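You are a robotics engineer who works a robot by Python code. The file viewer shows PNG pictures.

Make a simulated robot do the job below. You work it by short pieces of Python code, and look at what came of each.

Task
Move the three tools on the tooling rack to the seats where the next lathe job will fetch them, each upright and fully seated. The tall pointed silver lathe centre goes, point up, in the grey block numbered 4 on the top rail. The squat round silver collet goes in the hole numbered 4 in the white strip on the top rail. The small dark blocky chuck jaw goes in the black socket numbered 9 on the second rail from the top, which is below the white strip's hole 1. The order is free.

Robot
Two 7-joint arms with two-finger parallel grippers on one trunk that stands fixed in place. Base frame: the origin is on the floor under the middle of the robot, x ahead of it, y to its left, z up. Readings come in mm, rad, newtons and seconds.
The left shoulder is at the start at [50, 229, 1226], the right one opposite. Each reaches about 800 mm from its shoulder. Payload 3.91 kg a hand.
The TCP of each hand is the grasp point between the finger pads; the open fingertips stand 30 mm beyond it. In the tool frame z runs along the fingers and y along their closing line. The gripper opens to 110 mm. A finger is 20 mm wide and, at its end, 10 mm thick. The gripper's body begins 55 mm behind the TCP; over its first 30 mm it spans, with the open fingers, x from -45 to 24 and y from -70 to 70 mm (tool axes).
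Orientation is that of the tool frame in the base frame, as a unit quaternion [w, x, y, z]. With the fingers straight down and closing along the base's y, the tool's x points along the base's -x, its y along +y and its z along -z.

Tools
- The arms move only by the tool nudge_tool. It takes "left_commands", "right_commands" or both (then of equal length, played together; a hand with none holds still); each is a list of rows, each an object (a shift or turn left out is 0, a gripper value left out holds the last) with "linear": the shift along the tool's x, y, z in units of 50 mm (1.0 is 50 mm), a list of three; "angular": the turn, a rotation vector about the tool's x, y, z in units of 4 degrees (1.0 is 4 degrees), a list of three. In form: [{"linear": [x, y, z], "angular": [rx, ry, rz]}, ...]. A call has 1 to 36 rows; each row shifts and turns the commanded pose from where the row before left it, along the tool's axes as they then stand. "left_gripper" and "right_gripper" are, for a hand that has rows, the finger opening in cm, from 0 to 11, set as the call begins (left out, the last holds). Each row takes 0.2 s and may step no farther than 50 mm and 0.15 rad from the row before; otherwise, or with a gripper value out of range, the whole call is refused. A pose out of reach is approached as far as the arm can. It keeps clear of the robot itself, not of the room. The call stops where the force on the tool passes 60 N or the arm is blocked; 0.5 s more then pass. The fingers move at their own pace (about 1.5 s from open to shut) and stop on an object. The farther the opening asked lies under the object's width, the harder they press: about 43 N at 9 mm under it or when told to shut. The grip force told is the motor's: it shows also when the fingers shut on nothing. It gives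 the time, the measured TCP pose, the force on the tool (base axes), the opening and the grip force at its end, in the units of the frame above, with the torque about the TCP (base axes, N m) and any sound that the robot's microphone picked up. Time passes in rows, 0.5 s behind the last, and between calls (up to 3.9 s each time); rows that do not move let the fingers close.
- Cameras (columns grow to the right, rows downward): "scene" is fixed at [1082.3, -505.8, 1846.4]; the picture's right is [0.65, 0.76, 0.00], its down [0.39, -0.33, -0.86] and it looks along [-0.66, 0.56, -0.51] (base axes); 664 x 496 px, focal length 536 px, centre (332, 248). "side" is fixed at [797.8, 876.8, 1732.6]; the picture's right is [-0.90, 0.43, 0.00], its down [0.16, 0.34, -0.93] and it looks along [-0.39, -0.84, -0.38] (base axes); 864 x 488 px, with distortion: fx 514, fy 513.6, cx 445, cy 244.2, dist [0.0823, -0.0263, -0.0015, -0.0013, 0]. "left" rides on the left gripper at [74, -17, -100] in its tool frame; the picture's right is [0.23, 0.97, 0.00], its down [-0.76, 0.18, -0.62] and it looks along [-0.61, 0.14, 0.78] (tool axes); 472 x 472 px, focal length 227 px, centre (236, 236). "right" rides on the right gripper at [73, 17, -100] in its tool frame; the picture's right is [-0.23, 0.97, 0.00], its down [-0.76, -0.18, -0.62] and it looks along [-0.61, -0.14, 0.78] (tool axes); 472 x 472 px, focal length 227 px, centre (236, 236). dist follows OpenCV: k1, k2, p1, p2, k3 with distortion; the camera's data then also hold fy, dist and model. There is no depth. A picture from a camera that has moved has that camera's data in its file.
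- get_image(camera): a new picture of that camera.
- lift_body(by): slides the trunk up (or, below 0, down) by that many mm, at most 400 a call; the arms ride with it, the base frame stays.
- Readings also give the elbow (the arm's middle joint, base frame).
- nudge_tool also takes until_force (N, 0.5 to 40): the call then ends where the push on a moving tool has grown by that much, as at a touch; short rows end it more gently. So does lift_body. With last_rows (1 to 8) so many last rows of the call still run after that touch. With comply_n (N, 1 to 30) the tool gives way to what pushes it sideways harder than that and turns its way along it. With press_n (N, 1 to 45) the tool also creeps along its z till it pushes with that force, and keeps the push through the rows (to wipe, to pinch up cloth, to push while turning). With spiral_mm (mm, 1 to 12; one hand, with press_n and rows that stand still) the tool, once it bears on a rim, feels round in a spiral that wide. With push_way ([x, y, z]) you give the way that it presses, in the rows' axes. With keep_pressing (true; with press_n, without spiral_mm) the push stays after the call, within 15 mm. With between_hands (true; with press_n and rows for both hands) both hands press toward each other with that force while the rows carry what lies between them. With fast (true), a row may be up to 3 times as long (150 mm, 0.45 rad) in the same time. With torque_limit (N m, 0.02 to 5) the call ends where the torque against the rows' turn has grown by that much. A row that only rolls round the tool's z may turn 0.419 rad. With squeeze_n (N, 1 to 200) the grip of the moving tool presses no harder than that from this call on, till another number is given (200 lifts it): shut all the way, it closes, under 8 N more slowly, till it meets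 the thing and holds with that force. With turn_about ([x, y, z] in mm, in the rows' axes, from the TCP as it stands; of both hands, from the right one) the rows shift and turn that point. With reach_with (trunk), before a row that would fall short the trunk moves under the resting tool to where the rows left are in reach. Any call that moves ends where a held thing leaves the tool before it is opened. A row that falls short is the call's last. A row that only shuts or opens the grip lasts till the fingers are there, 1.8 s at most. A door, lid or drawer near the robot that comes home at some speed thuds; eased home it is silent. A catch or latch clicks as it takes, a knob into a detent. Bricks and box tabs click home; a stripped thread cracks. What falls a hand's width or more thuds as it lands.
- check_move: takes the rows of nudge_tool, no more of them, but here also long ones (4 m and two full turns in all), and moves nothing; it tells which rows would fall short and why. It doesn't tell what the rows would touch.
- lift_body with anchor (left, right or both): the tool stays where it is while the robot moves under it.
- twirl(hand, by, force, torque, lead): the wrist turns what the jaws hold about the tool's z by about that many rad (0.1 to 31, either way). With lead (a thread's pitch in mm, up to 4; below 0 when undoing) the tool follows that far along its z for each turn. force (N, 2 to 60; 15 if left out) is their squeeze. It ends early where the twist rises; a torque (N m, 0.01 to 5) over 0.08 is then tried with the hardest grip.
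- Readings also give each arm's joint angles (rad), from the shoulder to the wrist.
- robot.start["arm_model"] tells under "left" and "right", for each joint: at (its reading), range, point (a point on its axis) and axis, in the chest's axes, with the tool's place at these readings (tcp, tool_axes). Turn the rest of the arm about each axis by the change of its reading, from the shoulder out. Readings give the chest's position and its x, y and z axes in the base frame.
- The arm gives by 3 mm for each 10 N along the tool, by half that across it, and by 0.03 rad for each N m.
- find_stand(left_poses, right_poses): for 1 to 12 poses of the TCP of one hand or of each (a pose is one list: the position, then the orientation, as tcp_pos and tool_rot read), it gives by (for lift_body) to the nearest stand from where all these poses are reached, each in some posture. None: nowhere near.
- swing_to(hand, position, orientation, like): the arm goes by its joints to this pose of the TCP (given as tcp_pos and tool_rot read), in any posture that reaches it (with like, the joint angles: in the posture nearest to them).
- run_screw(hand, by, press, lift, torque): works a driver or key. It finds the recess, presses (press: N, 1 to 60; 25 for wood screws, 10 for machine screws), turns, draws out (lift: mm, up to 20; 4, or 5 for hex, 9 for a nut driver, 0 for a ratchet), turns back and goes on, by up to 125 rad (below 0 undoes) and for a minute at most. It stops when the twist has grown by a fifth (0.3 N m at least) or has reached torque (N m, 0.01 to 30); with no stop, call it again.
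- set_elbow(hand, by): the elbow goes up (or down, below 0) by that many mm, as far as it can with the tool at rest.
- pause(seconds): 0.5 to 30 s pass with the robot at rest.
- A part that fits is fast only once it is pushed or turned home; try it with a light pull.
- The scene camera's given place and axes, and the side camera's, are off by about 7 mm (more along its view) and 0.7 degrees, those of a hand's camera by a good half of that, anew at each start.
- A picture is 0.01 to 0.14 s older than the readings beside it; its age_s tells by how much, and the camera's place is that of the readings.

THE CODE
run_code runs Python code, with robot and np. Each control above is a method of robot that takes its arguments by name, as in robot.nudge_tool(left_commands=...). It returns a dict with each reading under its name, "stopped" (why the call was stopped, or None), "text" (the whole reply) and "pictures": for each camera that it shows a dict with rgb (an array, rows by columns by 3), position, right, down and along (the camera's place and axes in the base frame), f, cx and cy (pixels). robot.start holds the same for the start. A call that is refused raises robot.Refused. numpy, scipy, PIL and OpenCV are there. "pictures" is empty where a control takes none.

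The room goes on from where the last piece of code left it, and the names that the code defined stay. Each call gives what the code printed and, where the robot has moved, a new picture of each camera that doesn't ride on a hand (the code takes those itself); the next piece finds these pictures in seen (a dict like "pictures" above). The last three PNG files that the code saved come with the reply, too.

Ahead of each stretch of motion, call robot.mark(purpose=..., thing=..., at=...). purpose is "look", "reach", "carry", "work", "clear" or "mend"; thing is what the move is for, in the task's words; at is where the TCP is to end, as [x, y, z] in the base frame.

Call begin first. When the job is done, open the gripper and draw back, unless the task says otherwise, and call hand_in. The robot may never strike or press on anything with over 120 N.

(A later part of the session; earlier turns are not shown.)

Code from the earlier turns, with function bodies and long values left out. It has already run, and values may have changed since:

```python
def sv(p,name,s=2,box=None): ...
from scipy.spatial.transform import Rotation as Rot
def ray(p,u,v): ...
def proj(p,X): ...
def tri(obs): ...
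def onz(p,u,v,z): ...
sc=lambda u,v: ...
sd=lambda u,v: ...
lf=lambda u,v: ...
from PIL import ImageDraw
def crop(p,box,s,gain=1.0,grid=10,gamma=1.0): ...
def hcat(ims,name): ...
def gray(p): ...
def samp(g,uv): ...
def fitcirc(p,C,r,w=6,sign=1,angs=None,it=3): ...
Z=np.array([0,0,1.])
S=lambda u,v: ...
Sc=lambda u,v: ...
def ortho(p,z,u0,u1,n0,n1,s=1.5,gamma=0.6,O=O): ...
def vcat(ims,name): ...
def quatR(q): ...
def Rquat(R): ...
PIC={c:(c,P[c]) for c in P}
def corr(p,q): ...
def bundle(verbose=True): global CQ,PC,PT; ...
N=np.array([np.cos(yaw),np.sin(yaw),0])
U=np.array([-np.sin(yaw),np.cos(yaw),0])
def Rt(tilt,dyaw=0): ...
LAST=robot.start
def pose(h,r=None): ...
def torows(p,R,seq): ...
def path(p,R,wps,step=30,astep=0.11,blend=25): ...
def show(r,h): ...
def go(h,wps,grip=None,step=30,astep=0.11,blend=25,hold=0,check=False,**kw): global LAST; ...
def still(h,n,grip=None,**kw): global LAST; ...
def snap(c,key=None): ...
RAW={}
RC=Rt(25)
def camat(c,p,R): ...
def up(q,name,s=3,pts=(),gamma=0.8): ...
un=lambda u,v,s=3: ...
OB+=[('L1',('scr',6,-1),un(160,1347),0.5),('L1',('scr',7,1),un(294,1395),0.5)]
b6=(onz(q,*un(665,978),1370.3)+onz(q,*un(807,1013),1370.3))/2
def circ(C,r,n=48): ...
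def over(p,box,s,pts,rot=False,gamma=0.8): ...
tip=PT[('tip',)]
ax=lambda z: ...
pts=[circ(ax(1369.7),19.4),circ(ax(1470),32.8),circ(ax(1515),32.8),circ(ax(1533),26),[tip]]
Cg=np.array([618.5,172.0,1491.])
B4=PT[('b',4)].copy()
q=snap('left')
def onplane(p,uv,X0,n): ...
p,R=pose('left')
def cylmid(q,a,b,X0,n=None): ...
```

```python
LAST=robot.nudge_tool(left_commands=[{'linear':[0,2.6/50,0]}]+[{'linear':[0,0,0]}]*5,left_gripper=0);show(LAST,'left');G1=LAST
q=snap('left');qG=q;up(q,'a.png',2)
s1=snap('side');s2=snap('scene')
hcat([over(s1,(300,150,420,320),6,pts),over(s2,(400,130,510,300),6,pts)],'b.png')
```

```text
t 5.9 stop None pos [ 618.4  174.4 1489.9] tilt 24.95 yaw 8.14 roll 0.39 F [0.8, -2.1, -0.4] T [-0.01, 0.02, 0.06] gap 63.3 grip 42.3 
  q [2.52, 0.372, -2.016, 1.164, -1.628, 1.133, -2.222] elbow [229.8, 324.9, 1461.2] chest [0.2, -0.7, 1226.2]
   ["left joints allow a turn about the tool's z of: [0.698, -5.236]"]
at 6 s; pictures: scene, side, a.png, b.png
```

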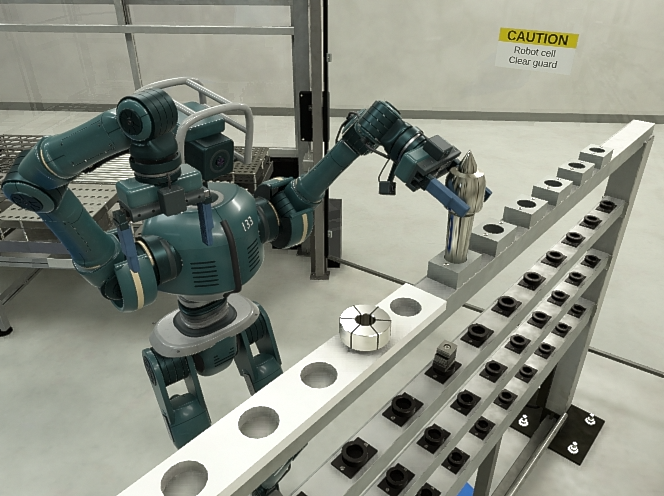

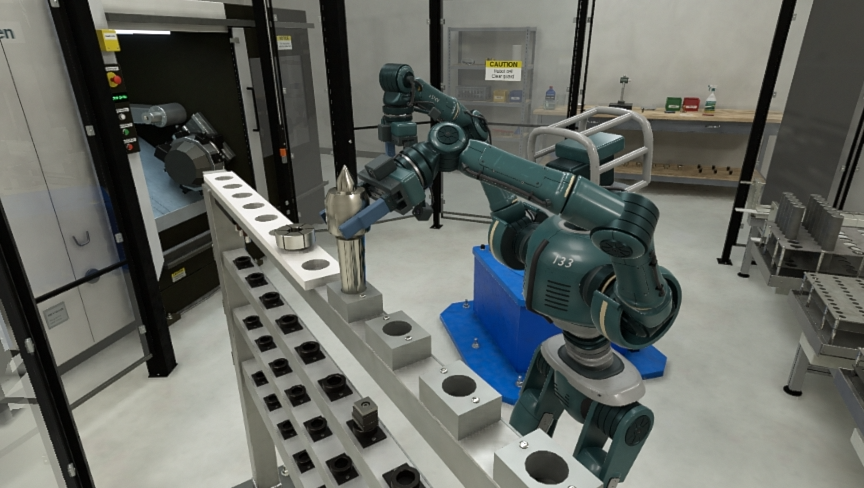

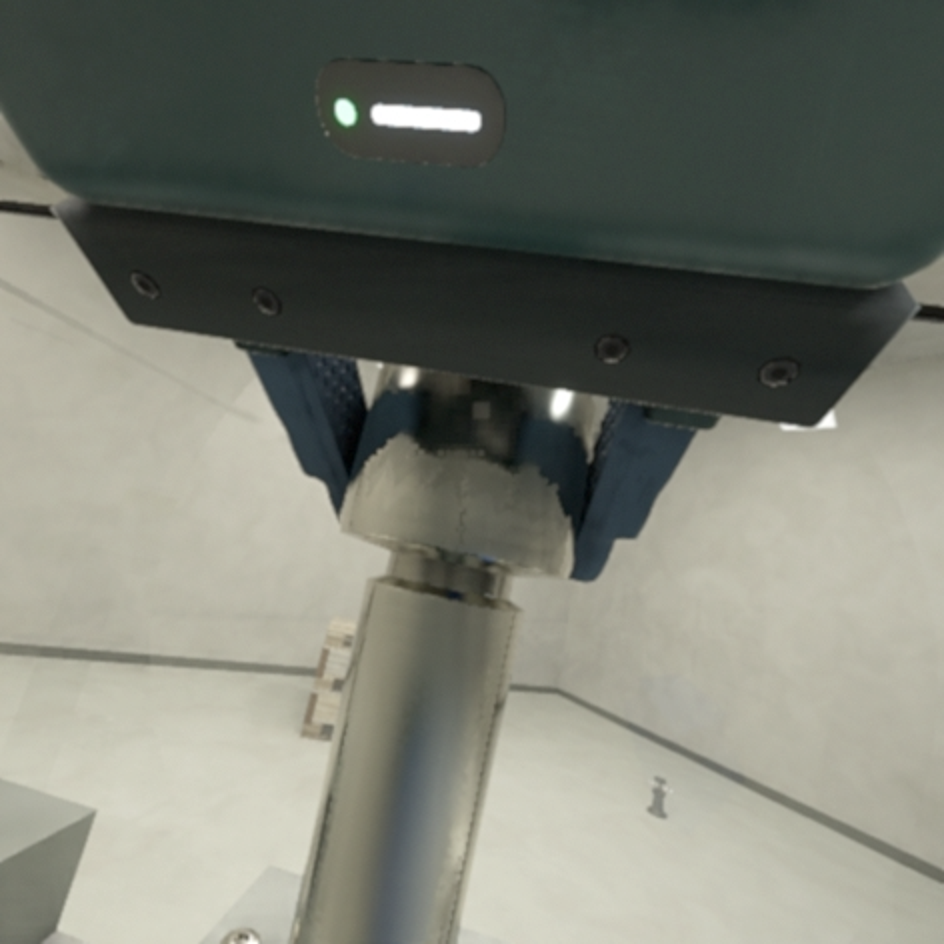

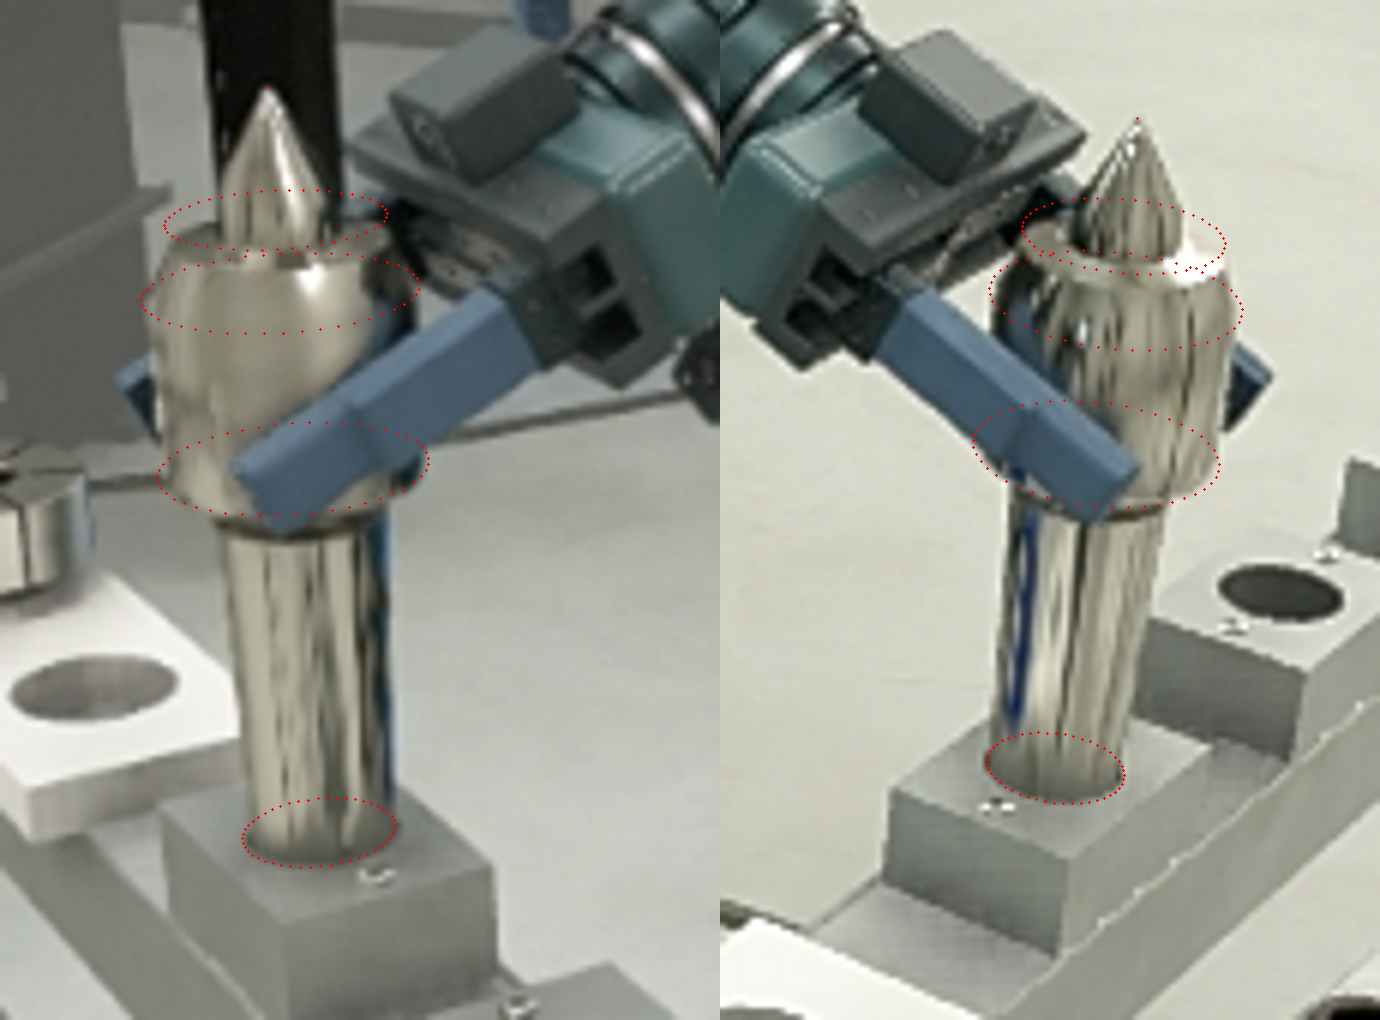

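```python
def rel(h,ds,**kw):
    p,R=pose(h);return go(h,[(p+np.array(d,float),R) for d in ds],**kw)
robot.mark(purpose='carry',thing='lathe centre',at=[B4[0],B4[1],1490.])
rel('left',[[-0.3,0,58]],step=10,hold=3);G2=LAST
q=snap('left');up(q,'a.png',2)
s1=snap('side');s2=snap('scene')
dd=pose('left')[0]-pose('left',G1)[0]
pp=[np.array(x)+dd for x in pts]+[circ(ax(1369.7),19.4)]
hcat([over(s1,(300,110,420,320),6,pp),over(s2,(410,100,520,300),6,pp)],'b.png')
```

```text
t 9.1 stop None pos [ 616.5  174.7 1548.3] tilt 25.2 yaw 8.04 roll 0.47 F [-0.7, -0.4, -25.2] T [0.01, -0.02, 0.0] gap 62.8 grip 42.5 
  q [2.522, 0.26, -1.943, 0.867, -1.545, 1.22, -2.435] elbow [233.7, 292.7, 1468.8] chest [2.6, 1.1, 1226.0]
   ["left joints allow a turn about the tool's z of: [0.524, -5.411]"]
at 9 s; pictures: scene, side, a.png, b.png
```

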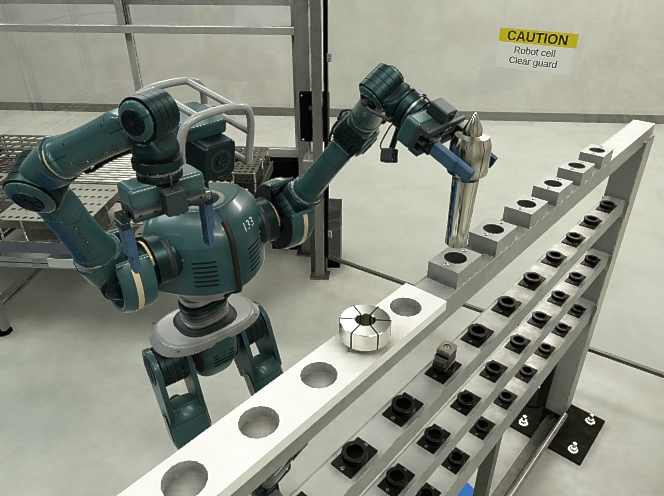

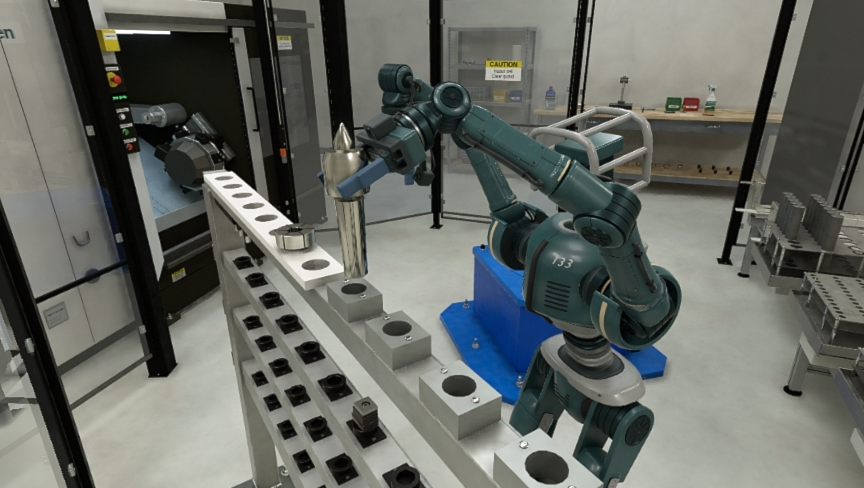

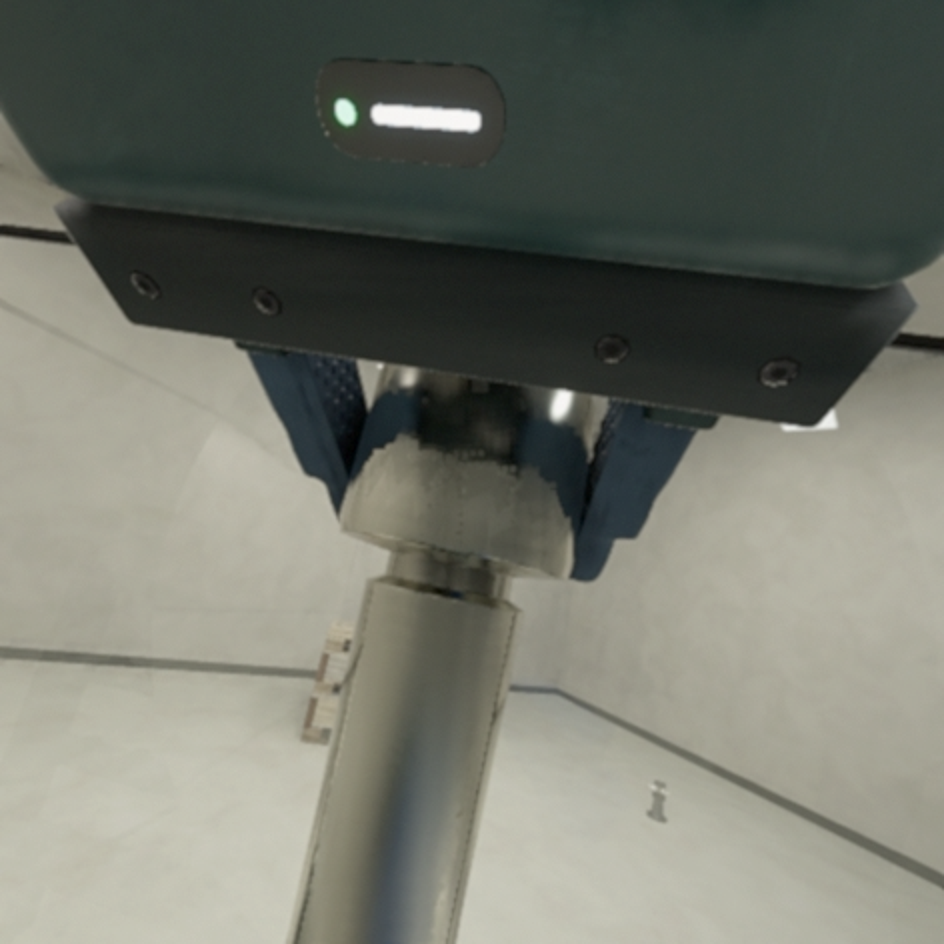

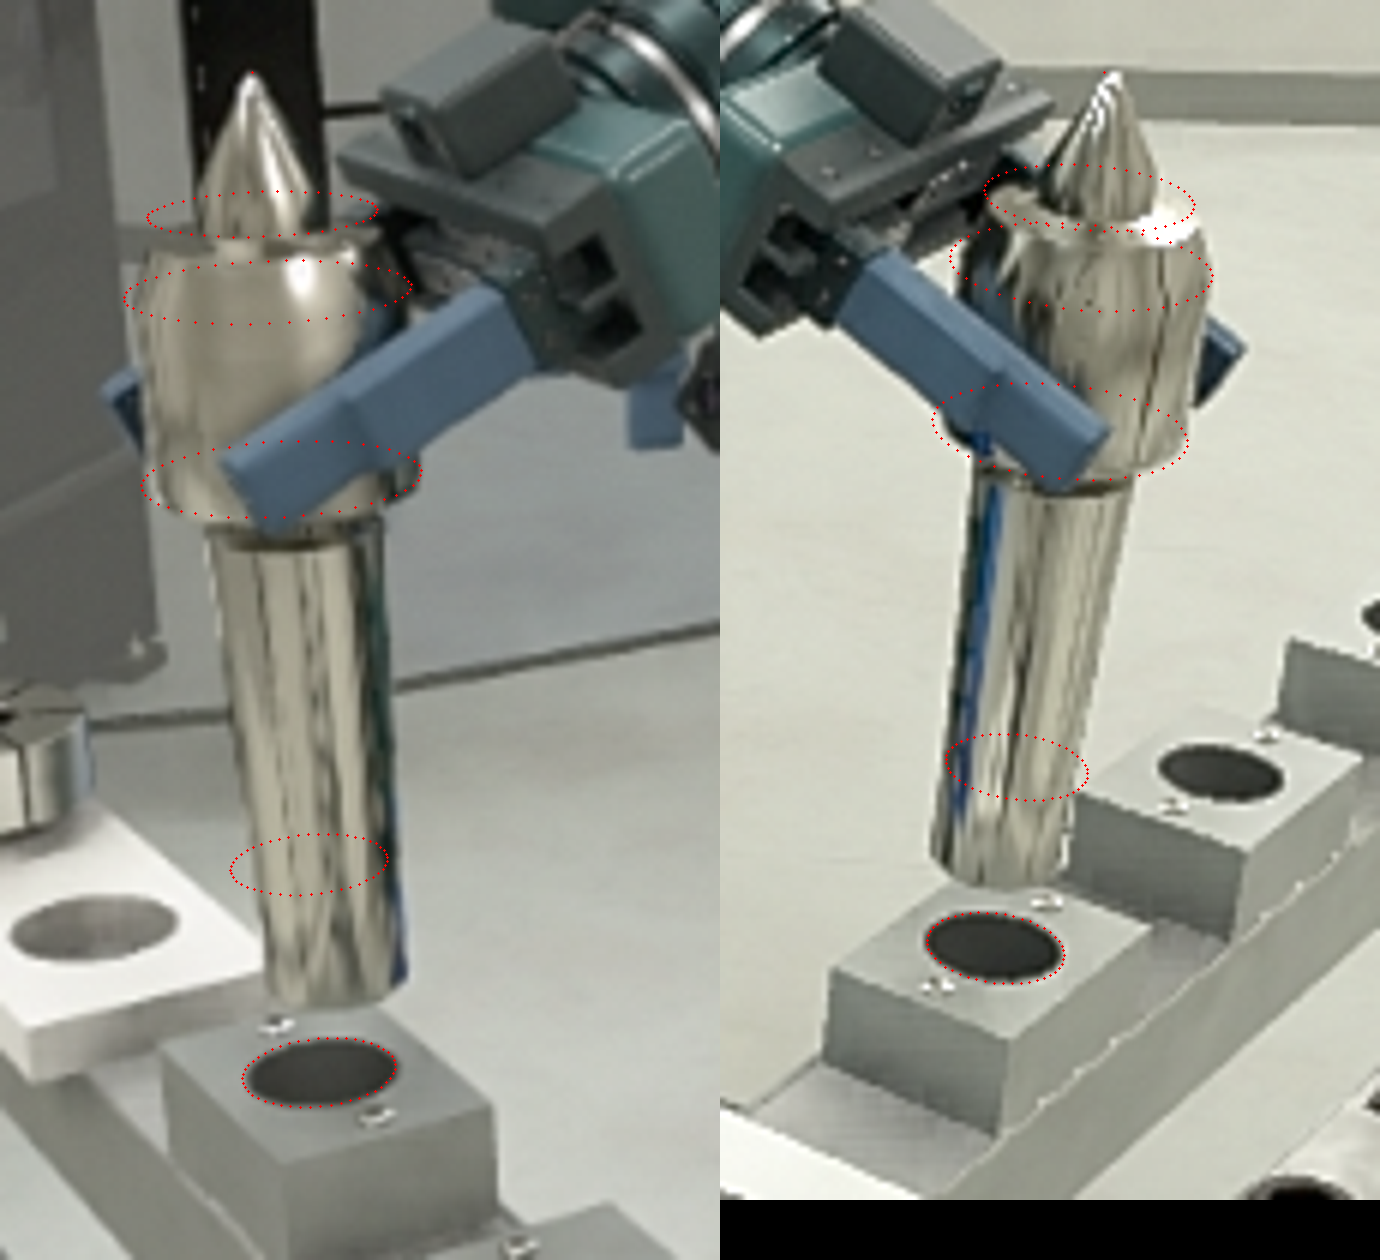

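```python
A=lambda u,v:(300+u/6,110+v/6);B=lambda u,v:(410+(u-720)/6,100+v/6)
tp=tri([(s1,*A(250,72)),(s2,*B(1115,69))]);print('tip',tp)
bt=tri([(s1,*A(336,980)),(s2,*B(996,856))]);print('bot',bt)
for s in (s1,s2):print(fitcirc(s,ax(1369.55),19.4,w=5),fitcirc(s,B4,19.4,w=5))
def cyl2(o1,o2):
    L=[]
    for q,a,b in (o1,o2):
        o,d1=ray(q,*a);o,d2=ray(q,*b);h=lambda d:d/np.linalg.norm(d[:2]);d=h(h(d1)+h(d2));L.append((o,d,np.arccos(h(d1)[:2]@h(d2)[:2])/2))
    t=np.linalg.solve(np.stack([L[0][1][:2],-L[1][1][:2]],1),(L[1][0]-L[0][0])[:2])
    return [(l[0]+l[1]*tt,round(2*tt*np.sin(l[2]),1)) for l,tt in zip(L,t)]
print(cyl2((s1,A(264,975),A(408,968)),(s2,B(931,845),B(1064,858))))
pp=[circ(bt[0],17.8),[tp[0]],circ(bt[0]+(tp[0]-bt[0])*0.52,20.8)]
hcat([over(s1,(300,110,420,320),6,pp),over(s2,(410,100,520,300),6,pp)],'b.png')
```

```text
tip (array([ 616.43,  174.55, 1623.89]), [0.1, 0.1])
bot (array([ 614.42,  175.16, 1396.27]), [0.4, 0.4])
(array([ 619.45,  172.88, 1369.55]), np.float64(19.260246309805574), np.float64(0.4145400310119324)) (array([ 580.13,  456.25, 1369.55]), np.float64(19.306993682841703), np.float64(0.1785919281795527))
(array([ 619.21,  172.53, 1369.55]), np.float64(19.329094614246973), np.float64(0.38769037431013875)) (array([ 579.82,  456.2 , 1369.55]), np.float64(18.939738156019764), np.float64(0.49872045499504436))
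[(array([ 614.39,  174.98, 1398.27]), np.float64(36.0)), (array([ 614.39,  174.98, 1398.17]), np.float64(37.1))]
at 9 s; pictures: b.png
```

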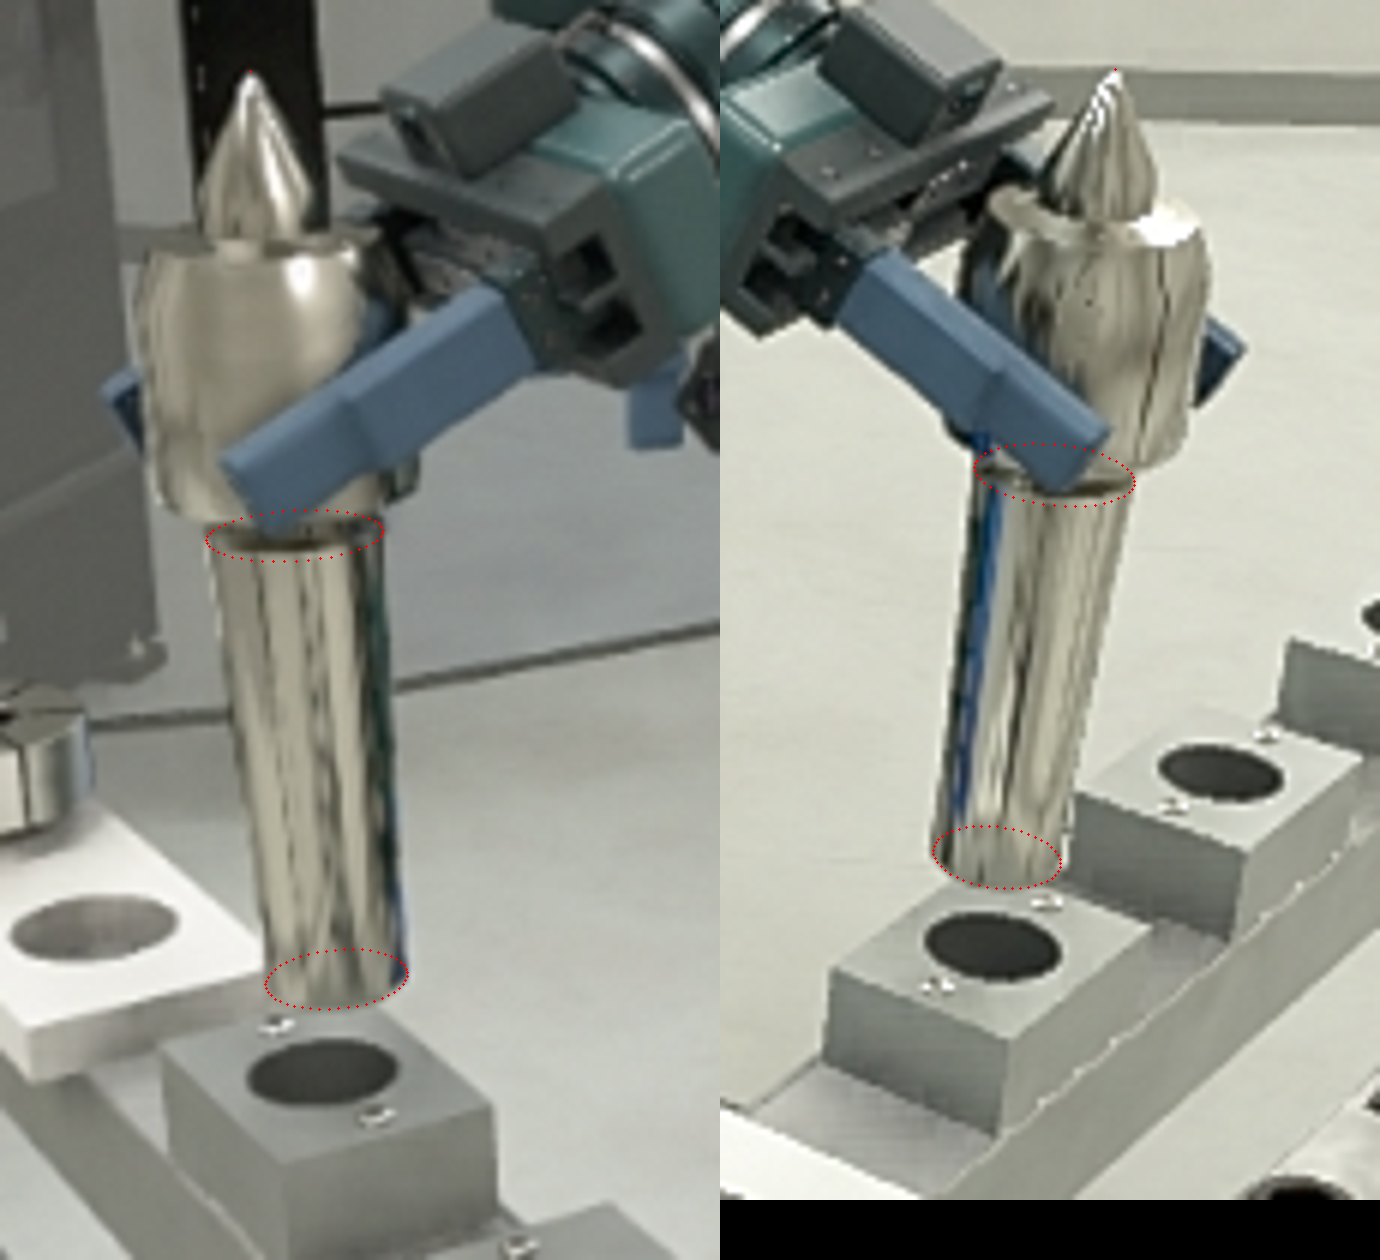

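```python
p,R=pose('left');foot=np.array([614.4,175.1,1396.5]);a=tp[0]-foot;a/=np.linalg.norm(a)
dR=Rot.from_rotvec(np.cross(a,Z)).as_matrix()
tgt=B4+Z*7+dR@(p-foot)
go('left',[(np.r_[tgt[:2],p[2]],dR@R),(tgt,dR@R)],step=22,blend=20,hold=2)
s1=snap('side');s2=snap('scene');q=snap('left')
def boxat(s,X,w,h0,h1):
    u,v=proj(s,X).round().astype(int);return (u-w,v-h0,u+w,v+h1)
pp=[circ(B4+Z*7,18),circ(B4,19.3),[B4+Z*234.4]]
b1=boxat(s1,B4,35,45,25);b2=boxat(s2,B4,25,35,15);print(b1,b2)
hcat([over(s1,b1,10,pp),over(s2,b2,14,pp)],'a.png')
c1=boxat(s1,B4+Z*234.4,25,15,35);c2=boxat(s2,B4+Z*234.4,25,15,35);print(c1,c2)
hcat([over(s1,c1,10,pp),over(s2,c2,10,pp)],'b.png')
```

```text
t 13.6 stop None pos [ 581.1  457.5 1528.3] tilt 25.2 yaw 8.3 roll 0.44 F [-0.7, -0.1, -24.5] T [-0.02, 0.02, -0.03] gap 62.8 grip 42.0 
  q [2.567, 0.799, -1.946, 0.932, -1.499, 1.157, -2.927] elbow [183.2, 438.0, 1412.6] chest [1.6, 0.9, 1225.1]
   ["left joints allow a turn about the tool's z of: [0.0, -5.934]"]
(np.int64(424), np.int64(341), np.int64(494), np.int64(411)) (np.int64(502), np.int64(169), np.int64(552), np.int64(219))
(np.int64(435), np.int64(168), np.int64(485), np.int64(218)) (np.int64(526), np.int64(75), np.int64(576), np.int64(125))
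at 14 s; pictures: scene, side, a.png, b.png
```

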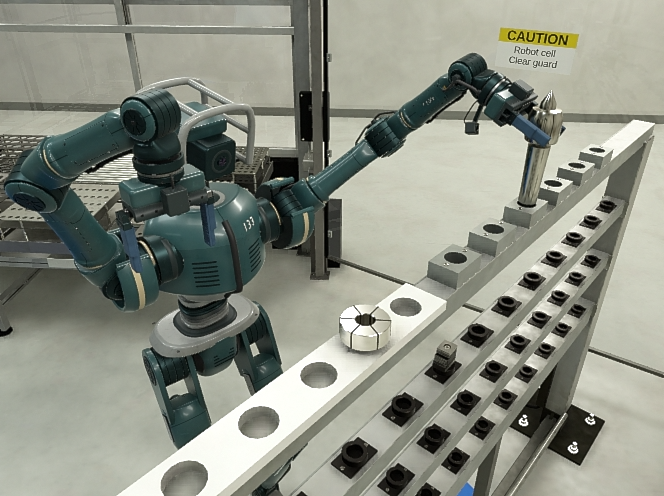

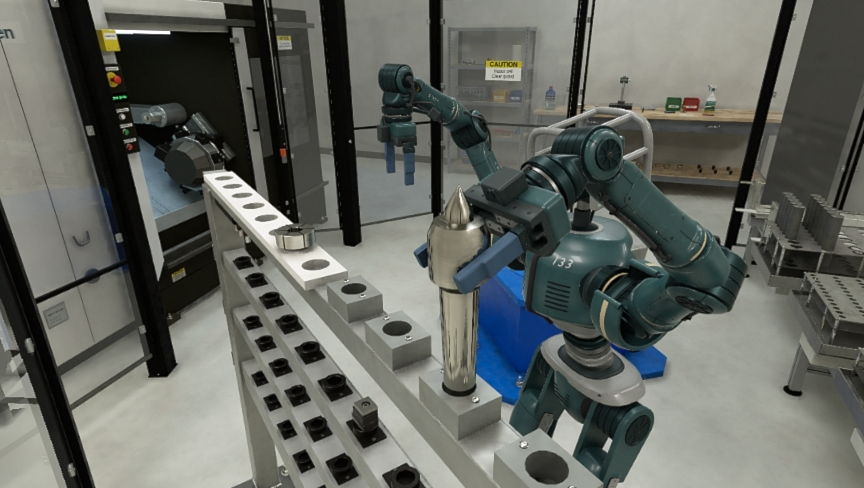

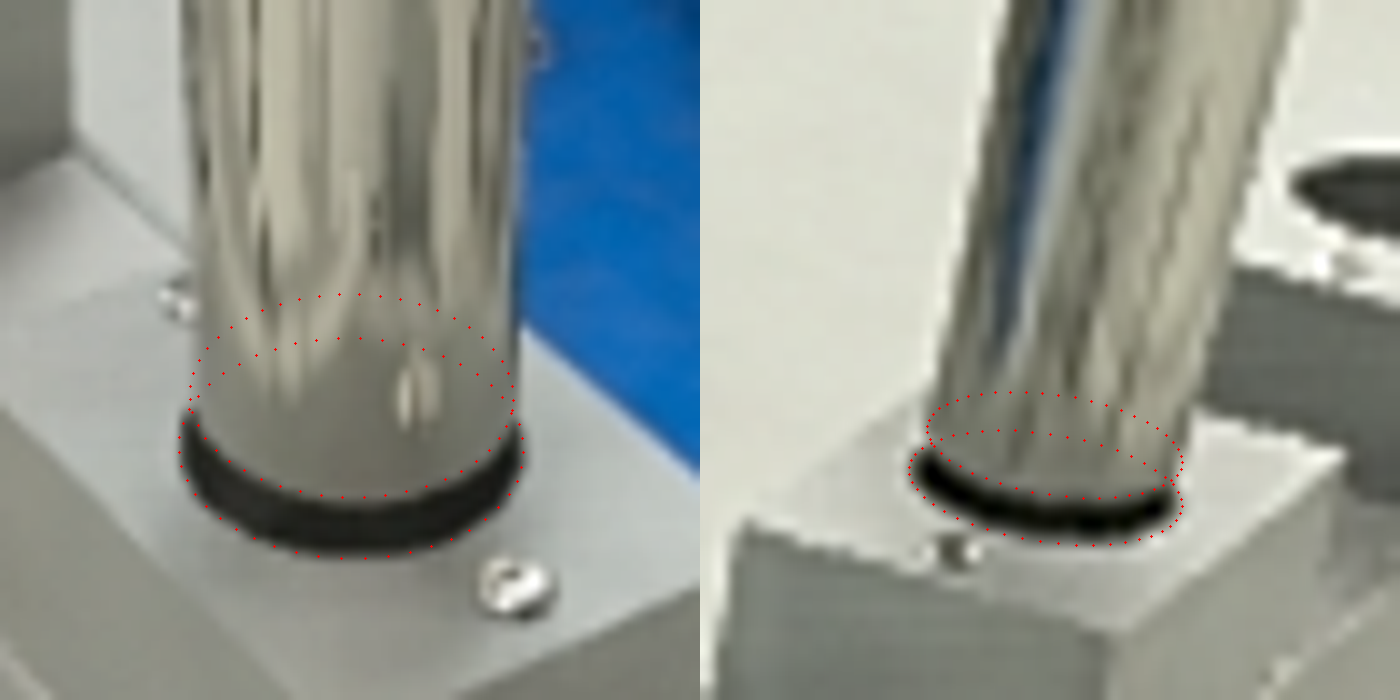

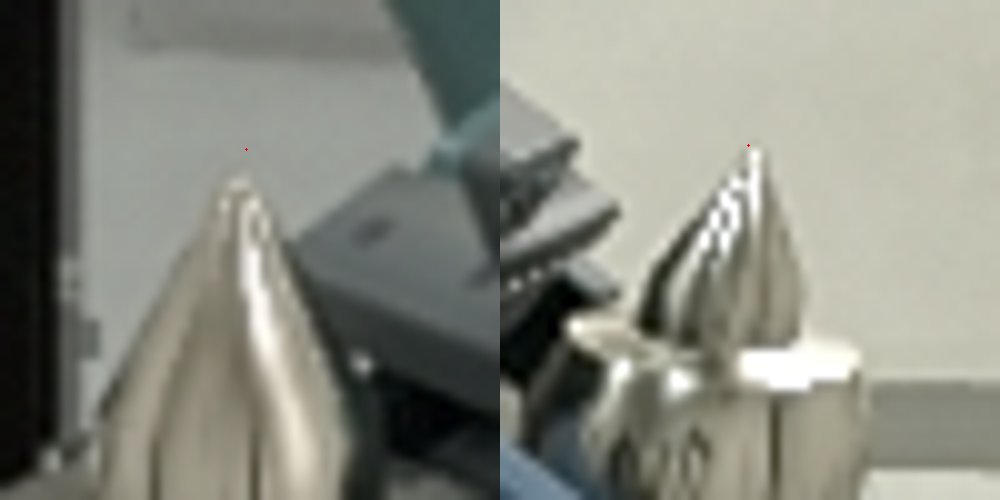

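```python
rel('left',[[0.2,-0.3,-43]],step=4,check=True)
rel('left',[[0.3,-0.3,-5],[0.1,-0.4,-43]],step=4,blend=2,until_force=20)
s1=snap('side');s2=snap('scene')
pp=[circ(B4,19.3),[np.r_[B4[:2],tip[2]]]]
b1=boxat(s1,B4,60,185,45);b2=boxat(s2,B4,45,115,25)
hcat([over(s1,b1,5,pp),over(s2,b2,8,pp)],'a.png')
```

```text
13 every row is in reach
t 16.4 stop None pos [ 578.6  456.1 1489.4] tilt 24.68 yaw 8.1 roll 0.53 F [-1.4, 0.6, -14.9] T [0.1, 0.07, 0.03] gap 62.8 grip 42.5 
  q [2.564, 0.916, -1.97, 1.14, -1.576, 1.1, -2.817] elbow [170.9, 462.5, 1394.2] chest [0.4, 1.8, 1224.9]
   ["left joints allow a turn about the tool's z of: [0.175, -5.76]"]
at 16 s; pictures: scene, side, a.png
```

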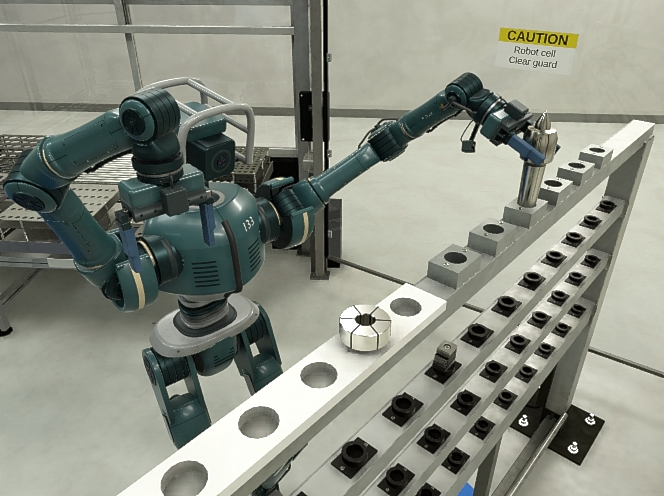

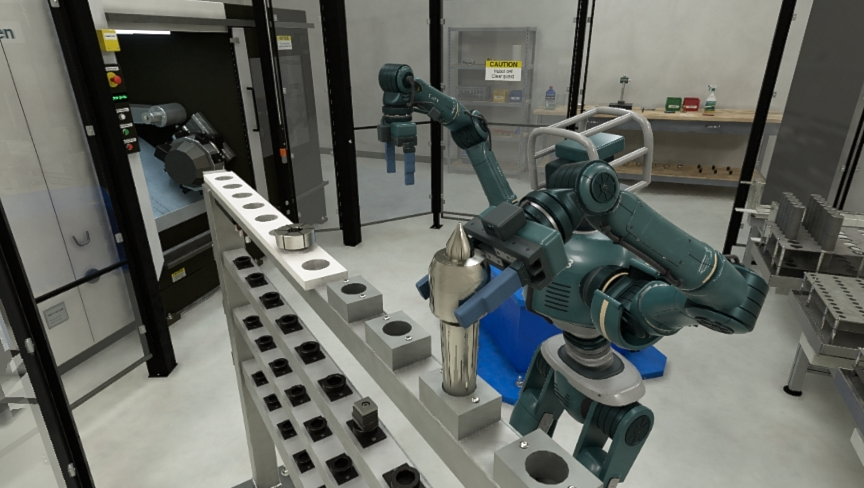

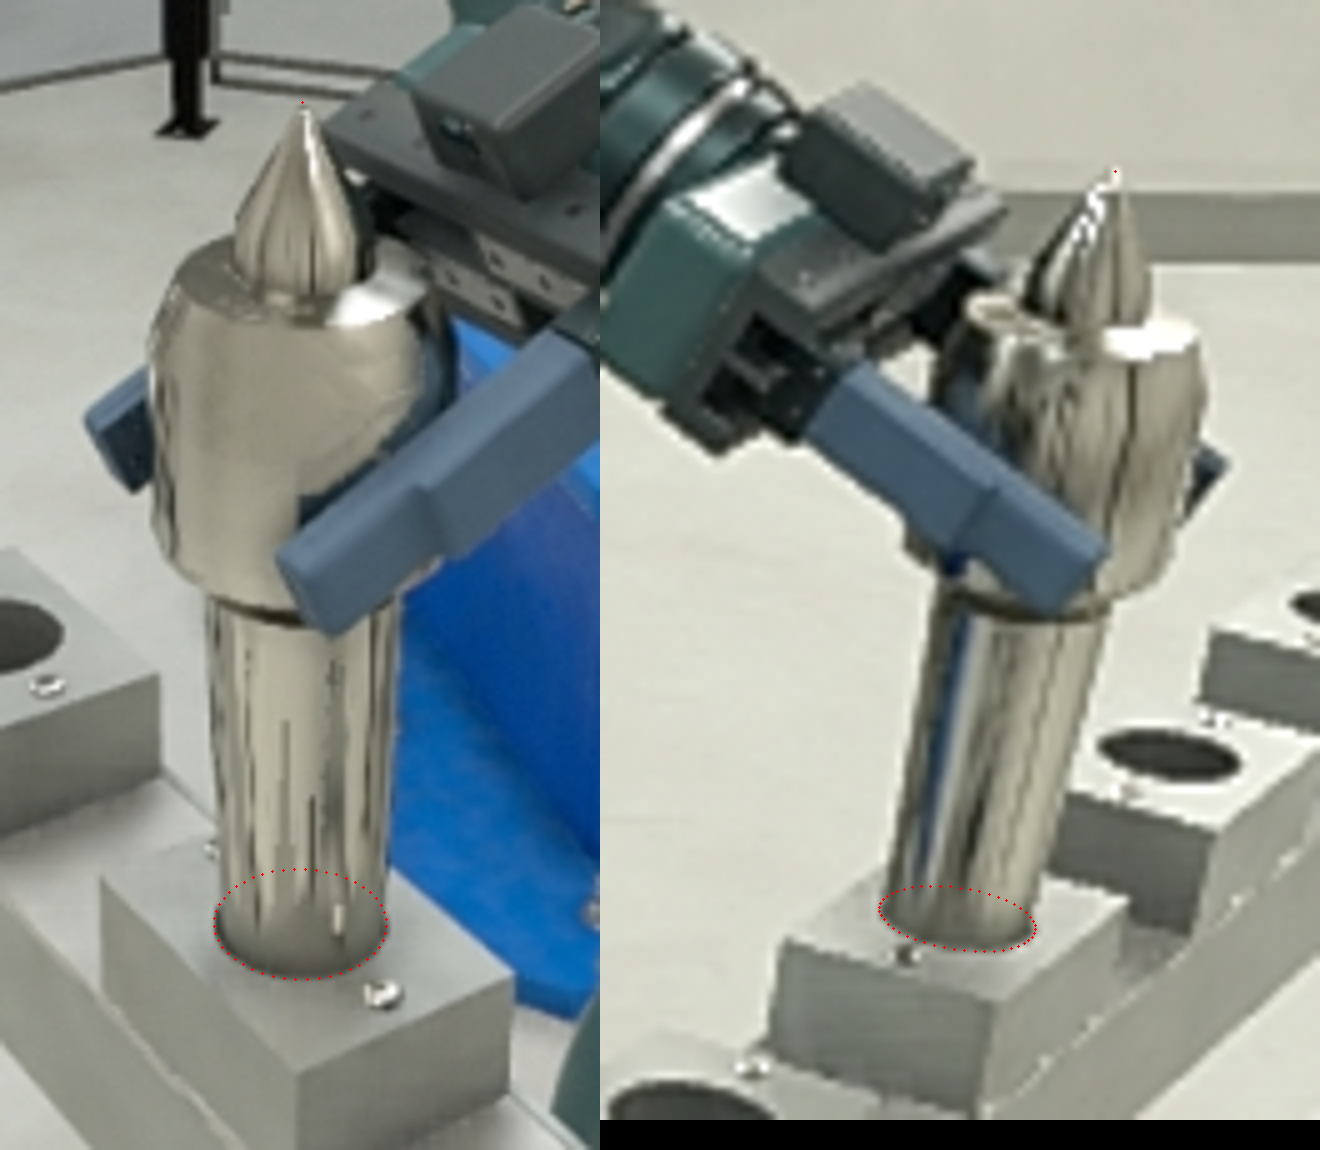

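```python
rel('left',[[0.3,0,-5]],step=3,hold=2)
p,R=pose('left')
robot.mark(purpose='clear',thing='lathe centre',at=(p-N*125).tolist())
still('left',3,grip=9)
RJ=Rt(30);J=np.array([620,184.5,1143.])
WJ=J-RJ[:,2]*105
p,R=pose('left')
wp=[(p-N*125,R),(J-N*135+U*60+Z*110,RJ),(WJ,RJ)]
go('left',wp,step=35,blend=40,check=True)
s1=snap('side');s2=snap('scene')
hcat([over(s1,b1,5,pp),over(s2,b2,8,pp)],'a.png')
```

```text
t 17.7 stop None pos [ 577.7  456.5 1489.1] tilt 24.0 yaw 8.13 roll 0.74 F [0.5, 2.9, -4.5] T [0.25, -0.07, 0.02] gap 62.8 grip 42.3 
  q [2.566, 0.927, -1.97, 1.161, -1.588, 1.089, -2.808] elbow [167.9, 462.6, 1390.4] chest [0.3, 1.5, 1225.9]
   ["left joints allow a turn about the tool's z of: [0.175, -5.76]"]
t 20.8 stop None pos [ 579.7  457.6 1486.7] tilt 24.55 yaw 8.08 roll 0.26 F [0.9, -0.3, 0.1] T [0.0, 0.03, 0.0] gap 89.9 grip 0.1 
  q [2.552, 0.925, -1.963, 1.143, -1.58, 1.091, -2.815] elbow [167.7, 464.8, 1386.9] chest [-0.0, 0.1, 1226.4]
   ["left joints allow a turn about the tool's z of: [0.175, -5.76]"]
17 every row is in reach
at 21 s; pictures: scene, side, a.png
```

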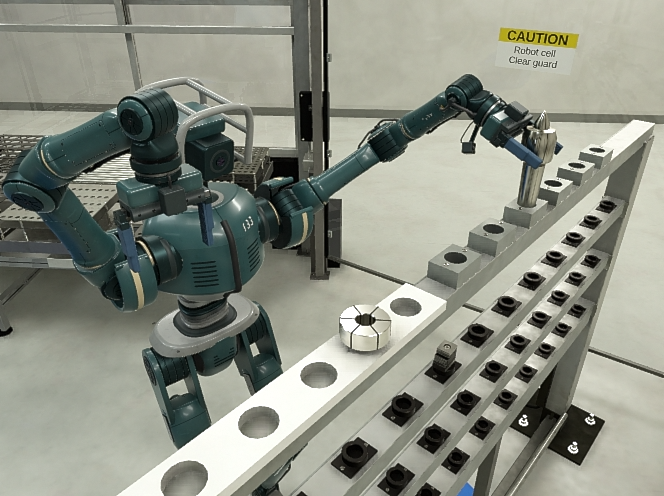

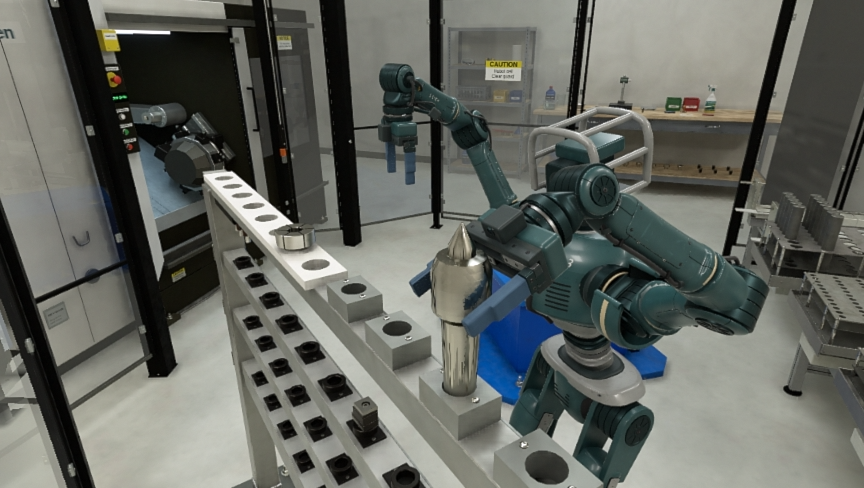

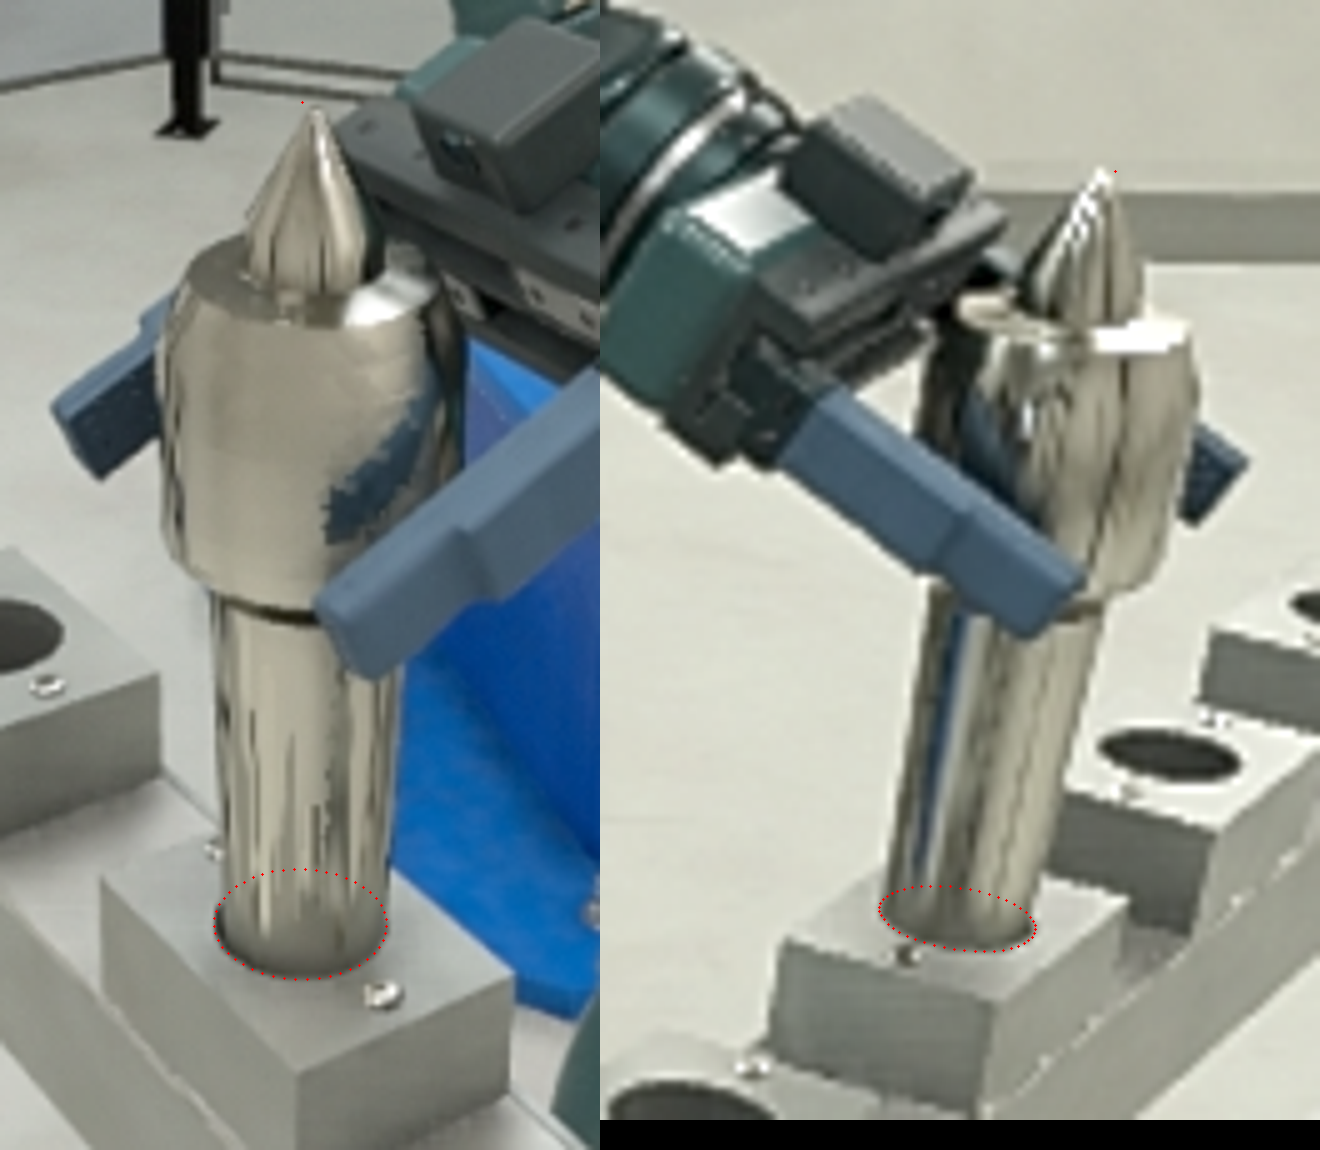

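```python
p,R=pose('left')
robot.mark(purpose='clear',thing='lathe centre',at=(p-N*95).tolist())
go('left',[(p-N*95,R)],step=30)
robot.mark(purpose='reach',thing='chuck jaw',at=J.tolist())
go('left',[(p-N*130-U*45-Z*50,Rt(26)),(J-N*130+U*50+Z*110,RJ),(WJ,RJ)],grip=7.5,step=35,blend=40,hold=1)
q=snap('left','L2');up(q,'a.png',3,pts=[v for k,v in PT.items() if k[0] in('scr','jaw')],gamma=0.6)
```

```text
t 22.2 stop None pos [ 487.   441.3 1479.9] tilt 24.55 yaw 8.08 roll 0.26 F [0.6, -0.2, -0.3] T [-0.04, -0.01, 0.03] gap 89.9 grip 0.0 
  q [2.651, 1.157, -1.817, 1.534, -1.71, 1.319, -2.67] elbow [120.0, 504.4, 1349.6] chest [-0.1, 0.1, 1225.9]
   ["left joints allow a turn about the tool's z of: [0.349, -5.585]"]
t 25.4 stop None pos [ 530.9  171.9 1194.9] tilt 29.98 yaw 8.38 roll 0.06 F [-0.2, 0.2, 0.5] T [-0.01, -0.01, 0.02] gap 74.7 grip 0.1 
  q [2.122, 0.737, -1.972, 2.112, -2.306, 1.323, -1.47] elbow [259.5, 421.5, 1347.8] chest [0.1, -0.1, 1226.1]
   ["left joints allow a turn about the tool's z of: [1.92, -5.236]"]
at 25 s; pictures: scene, side, a.png
```

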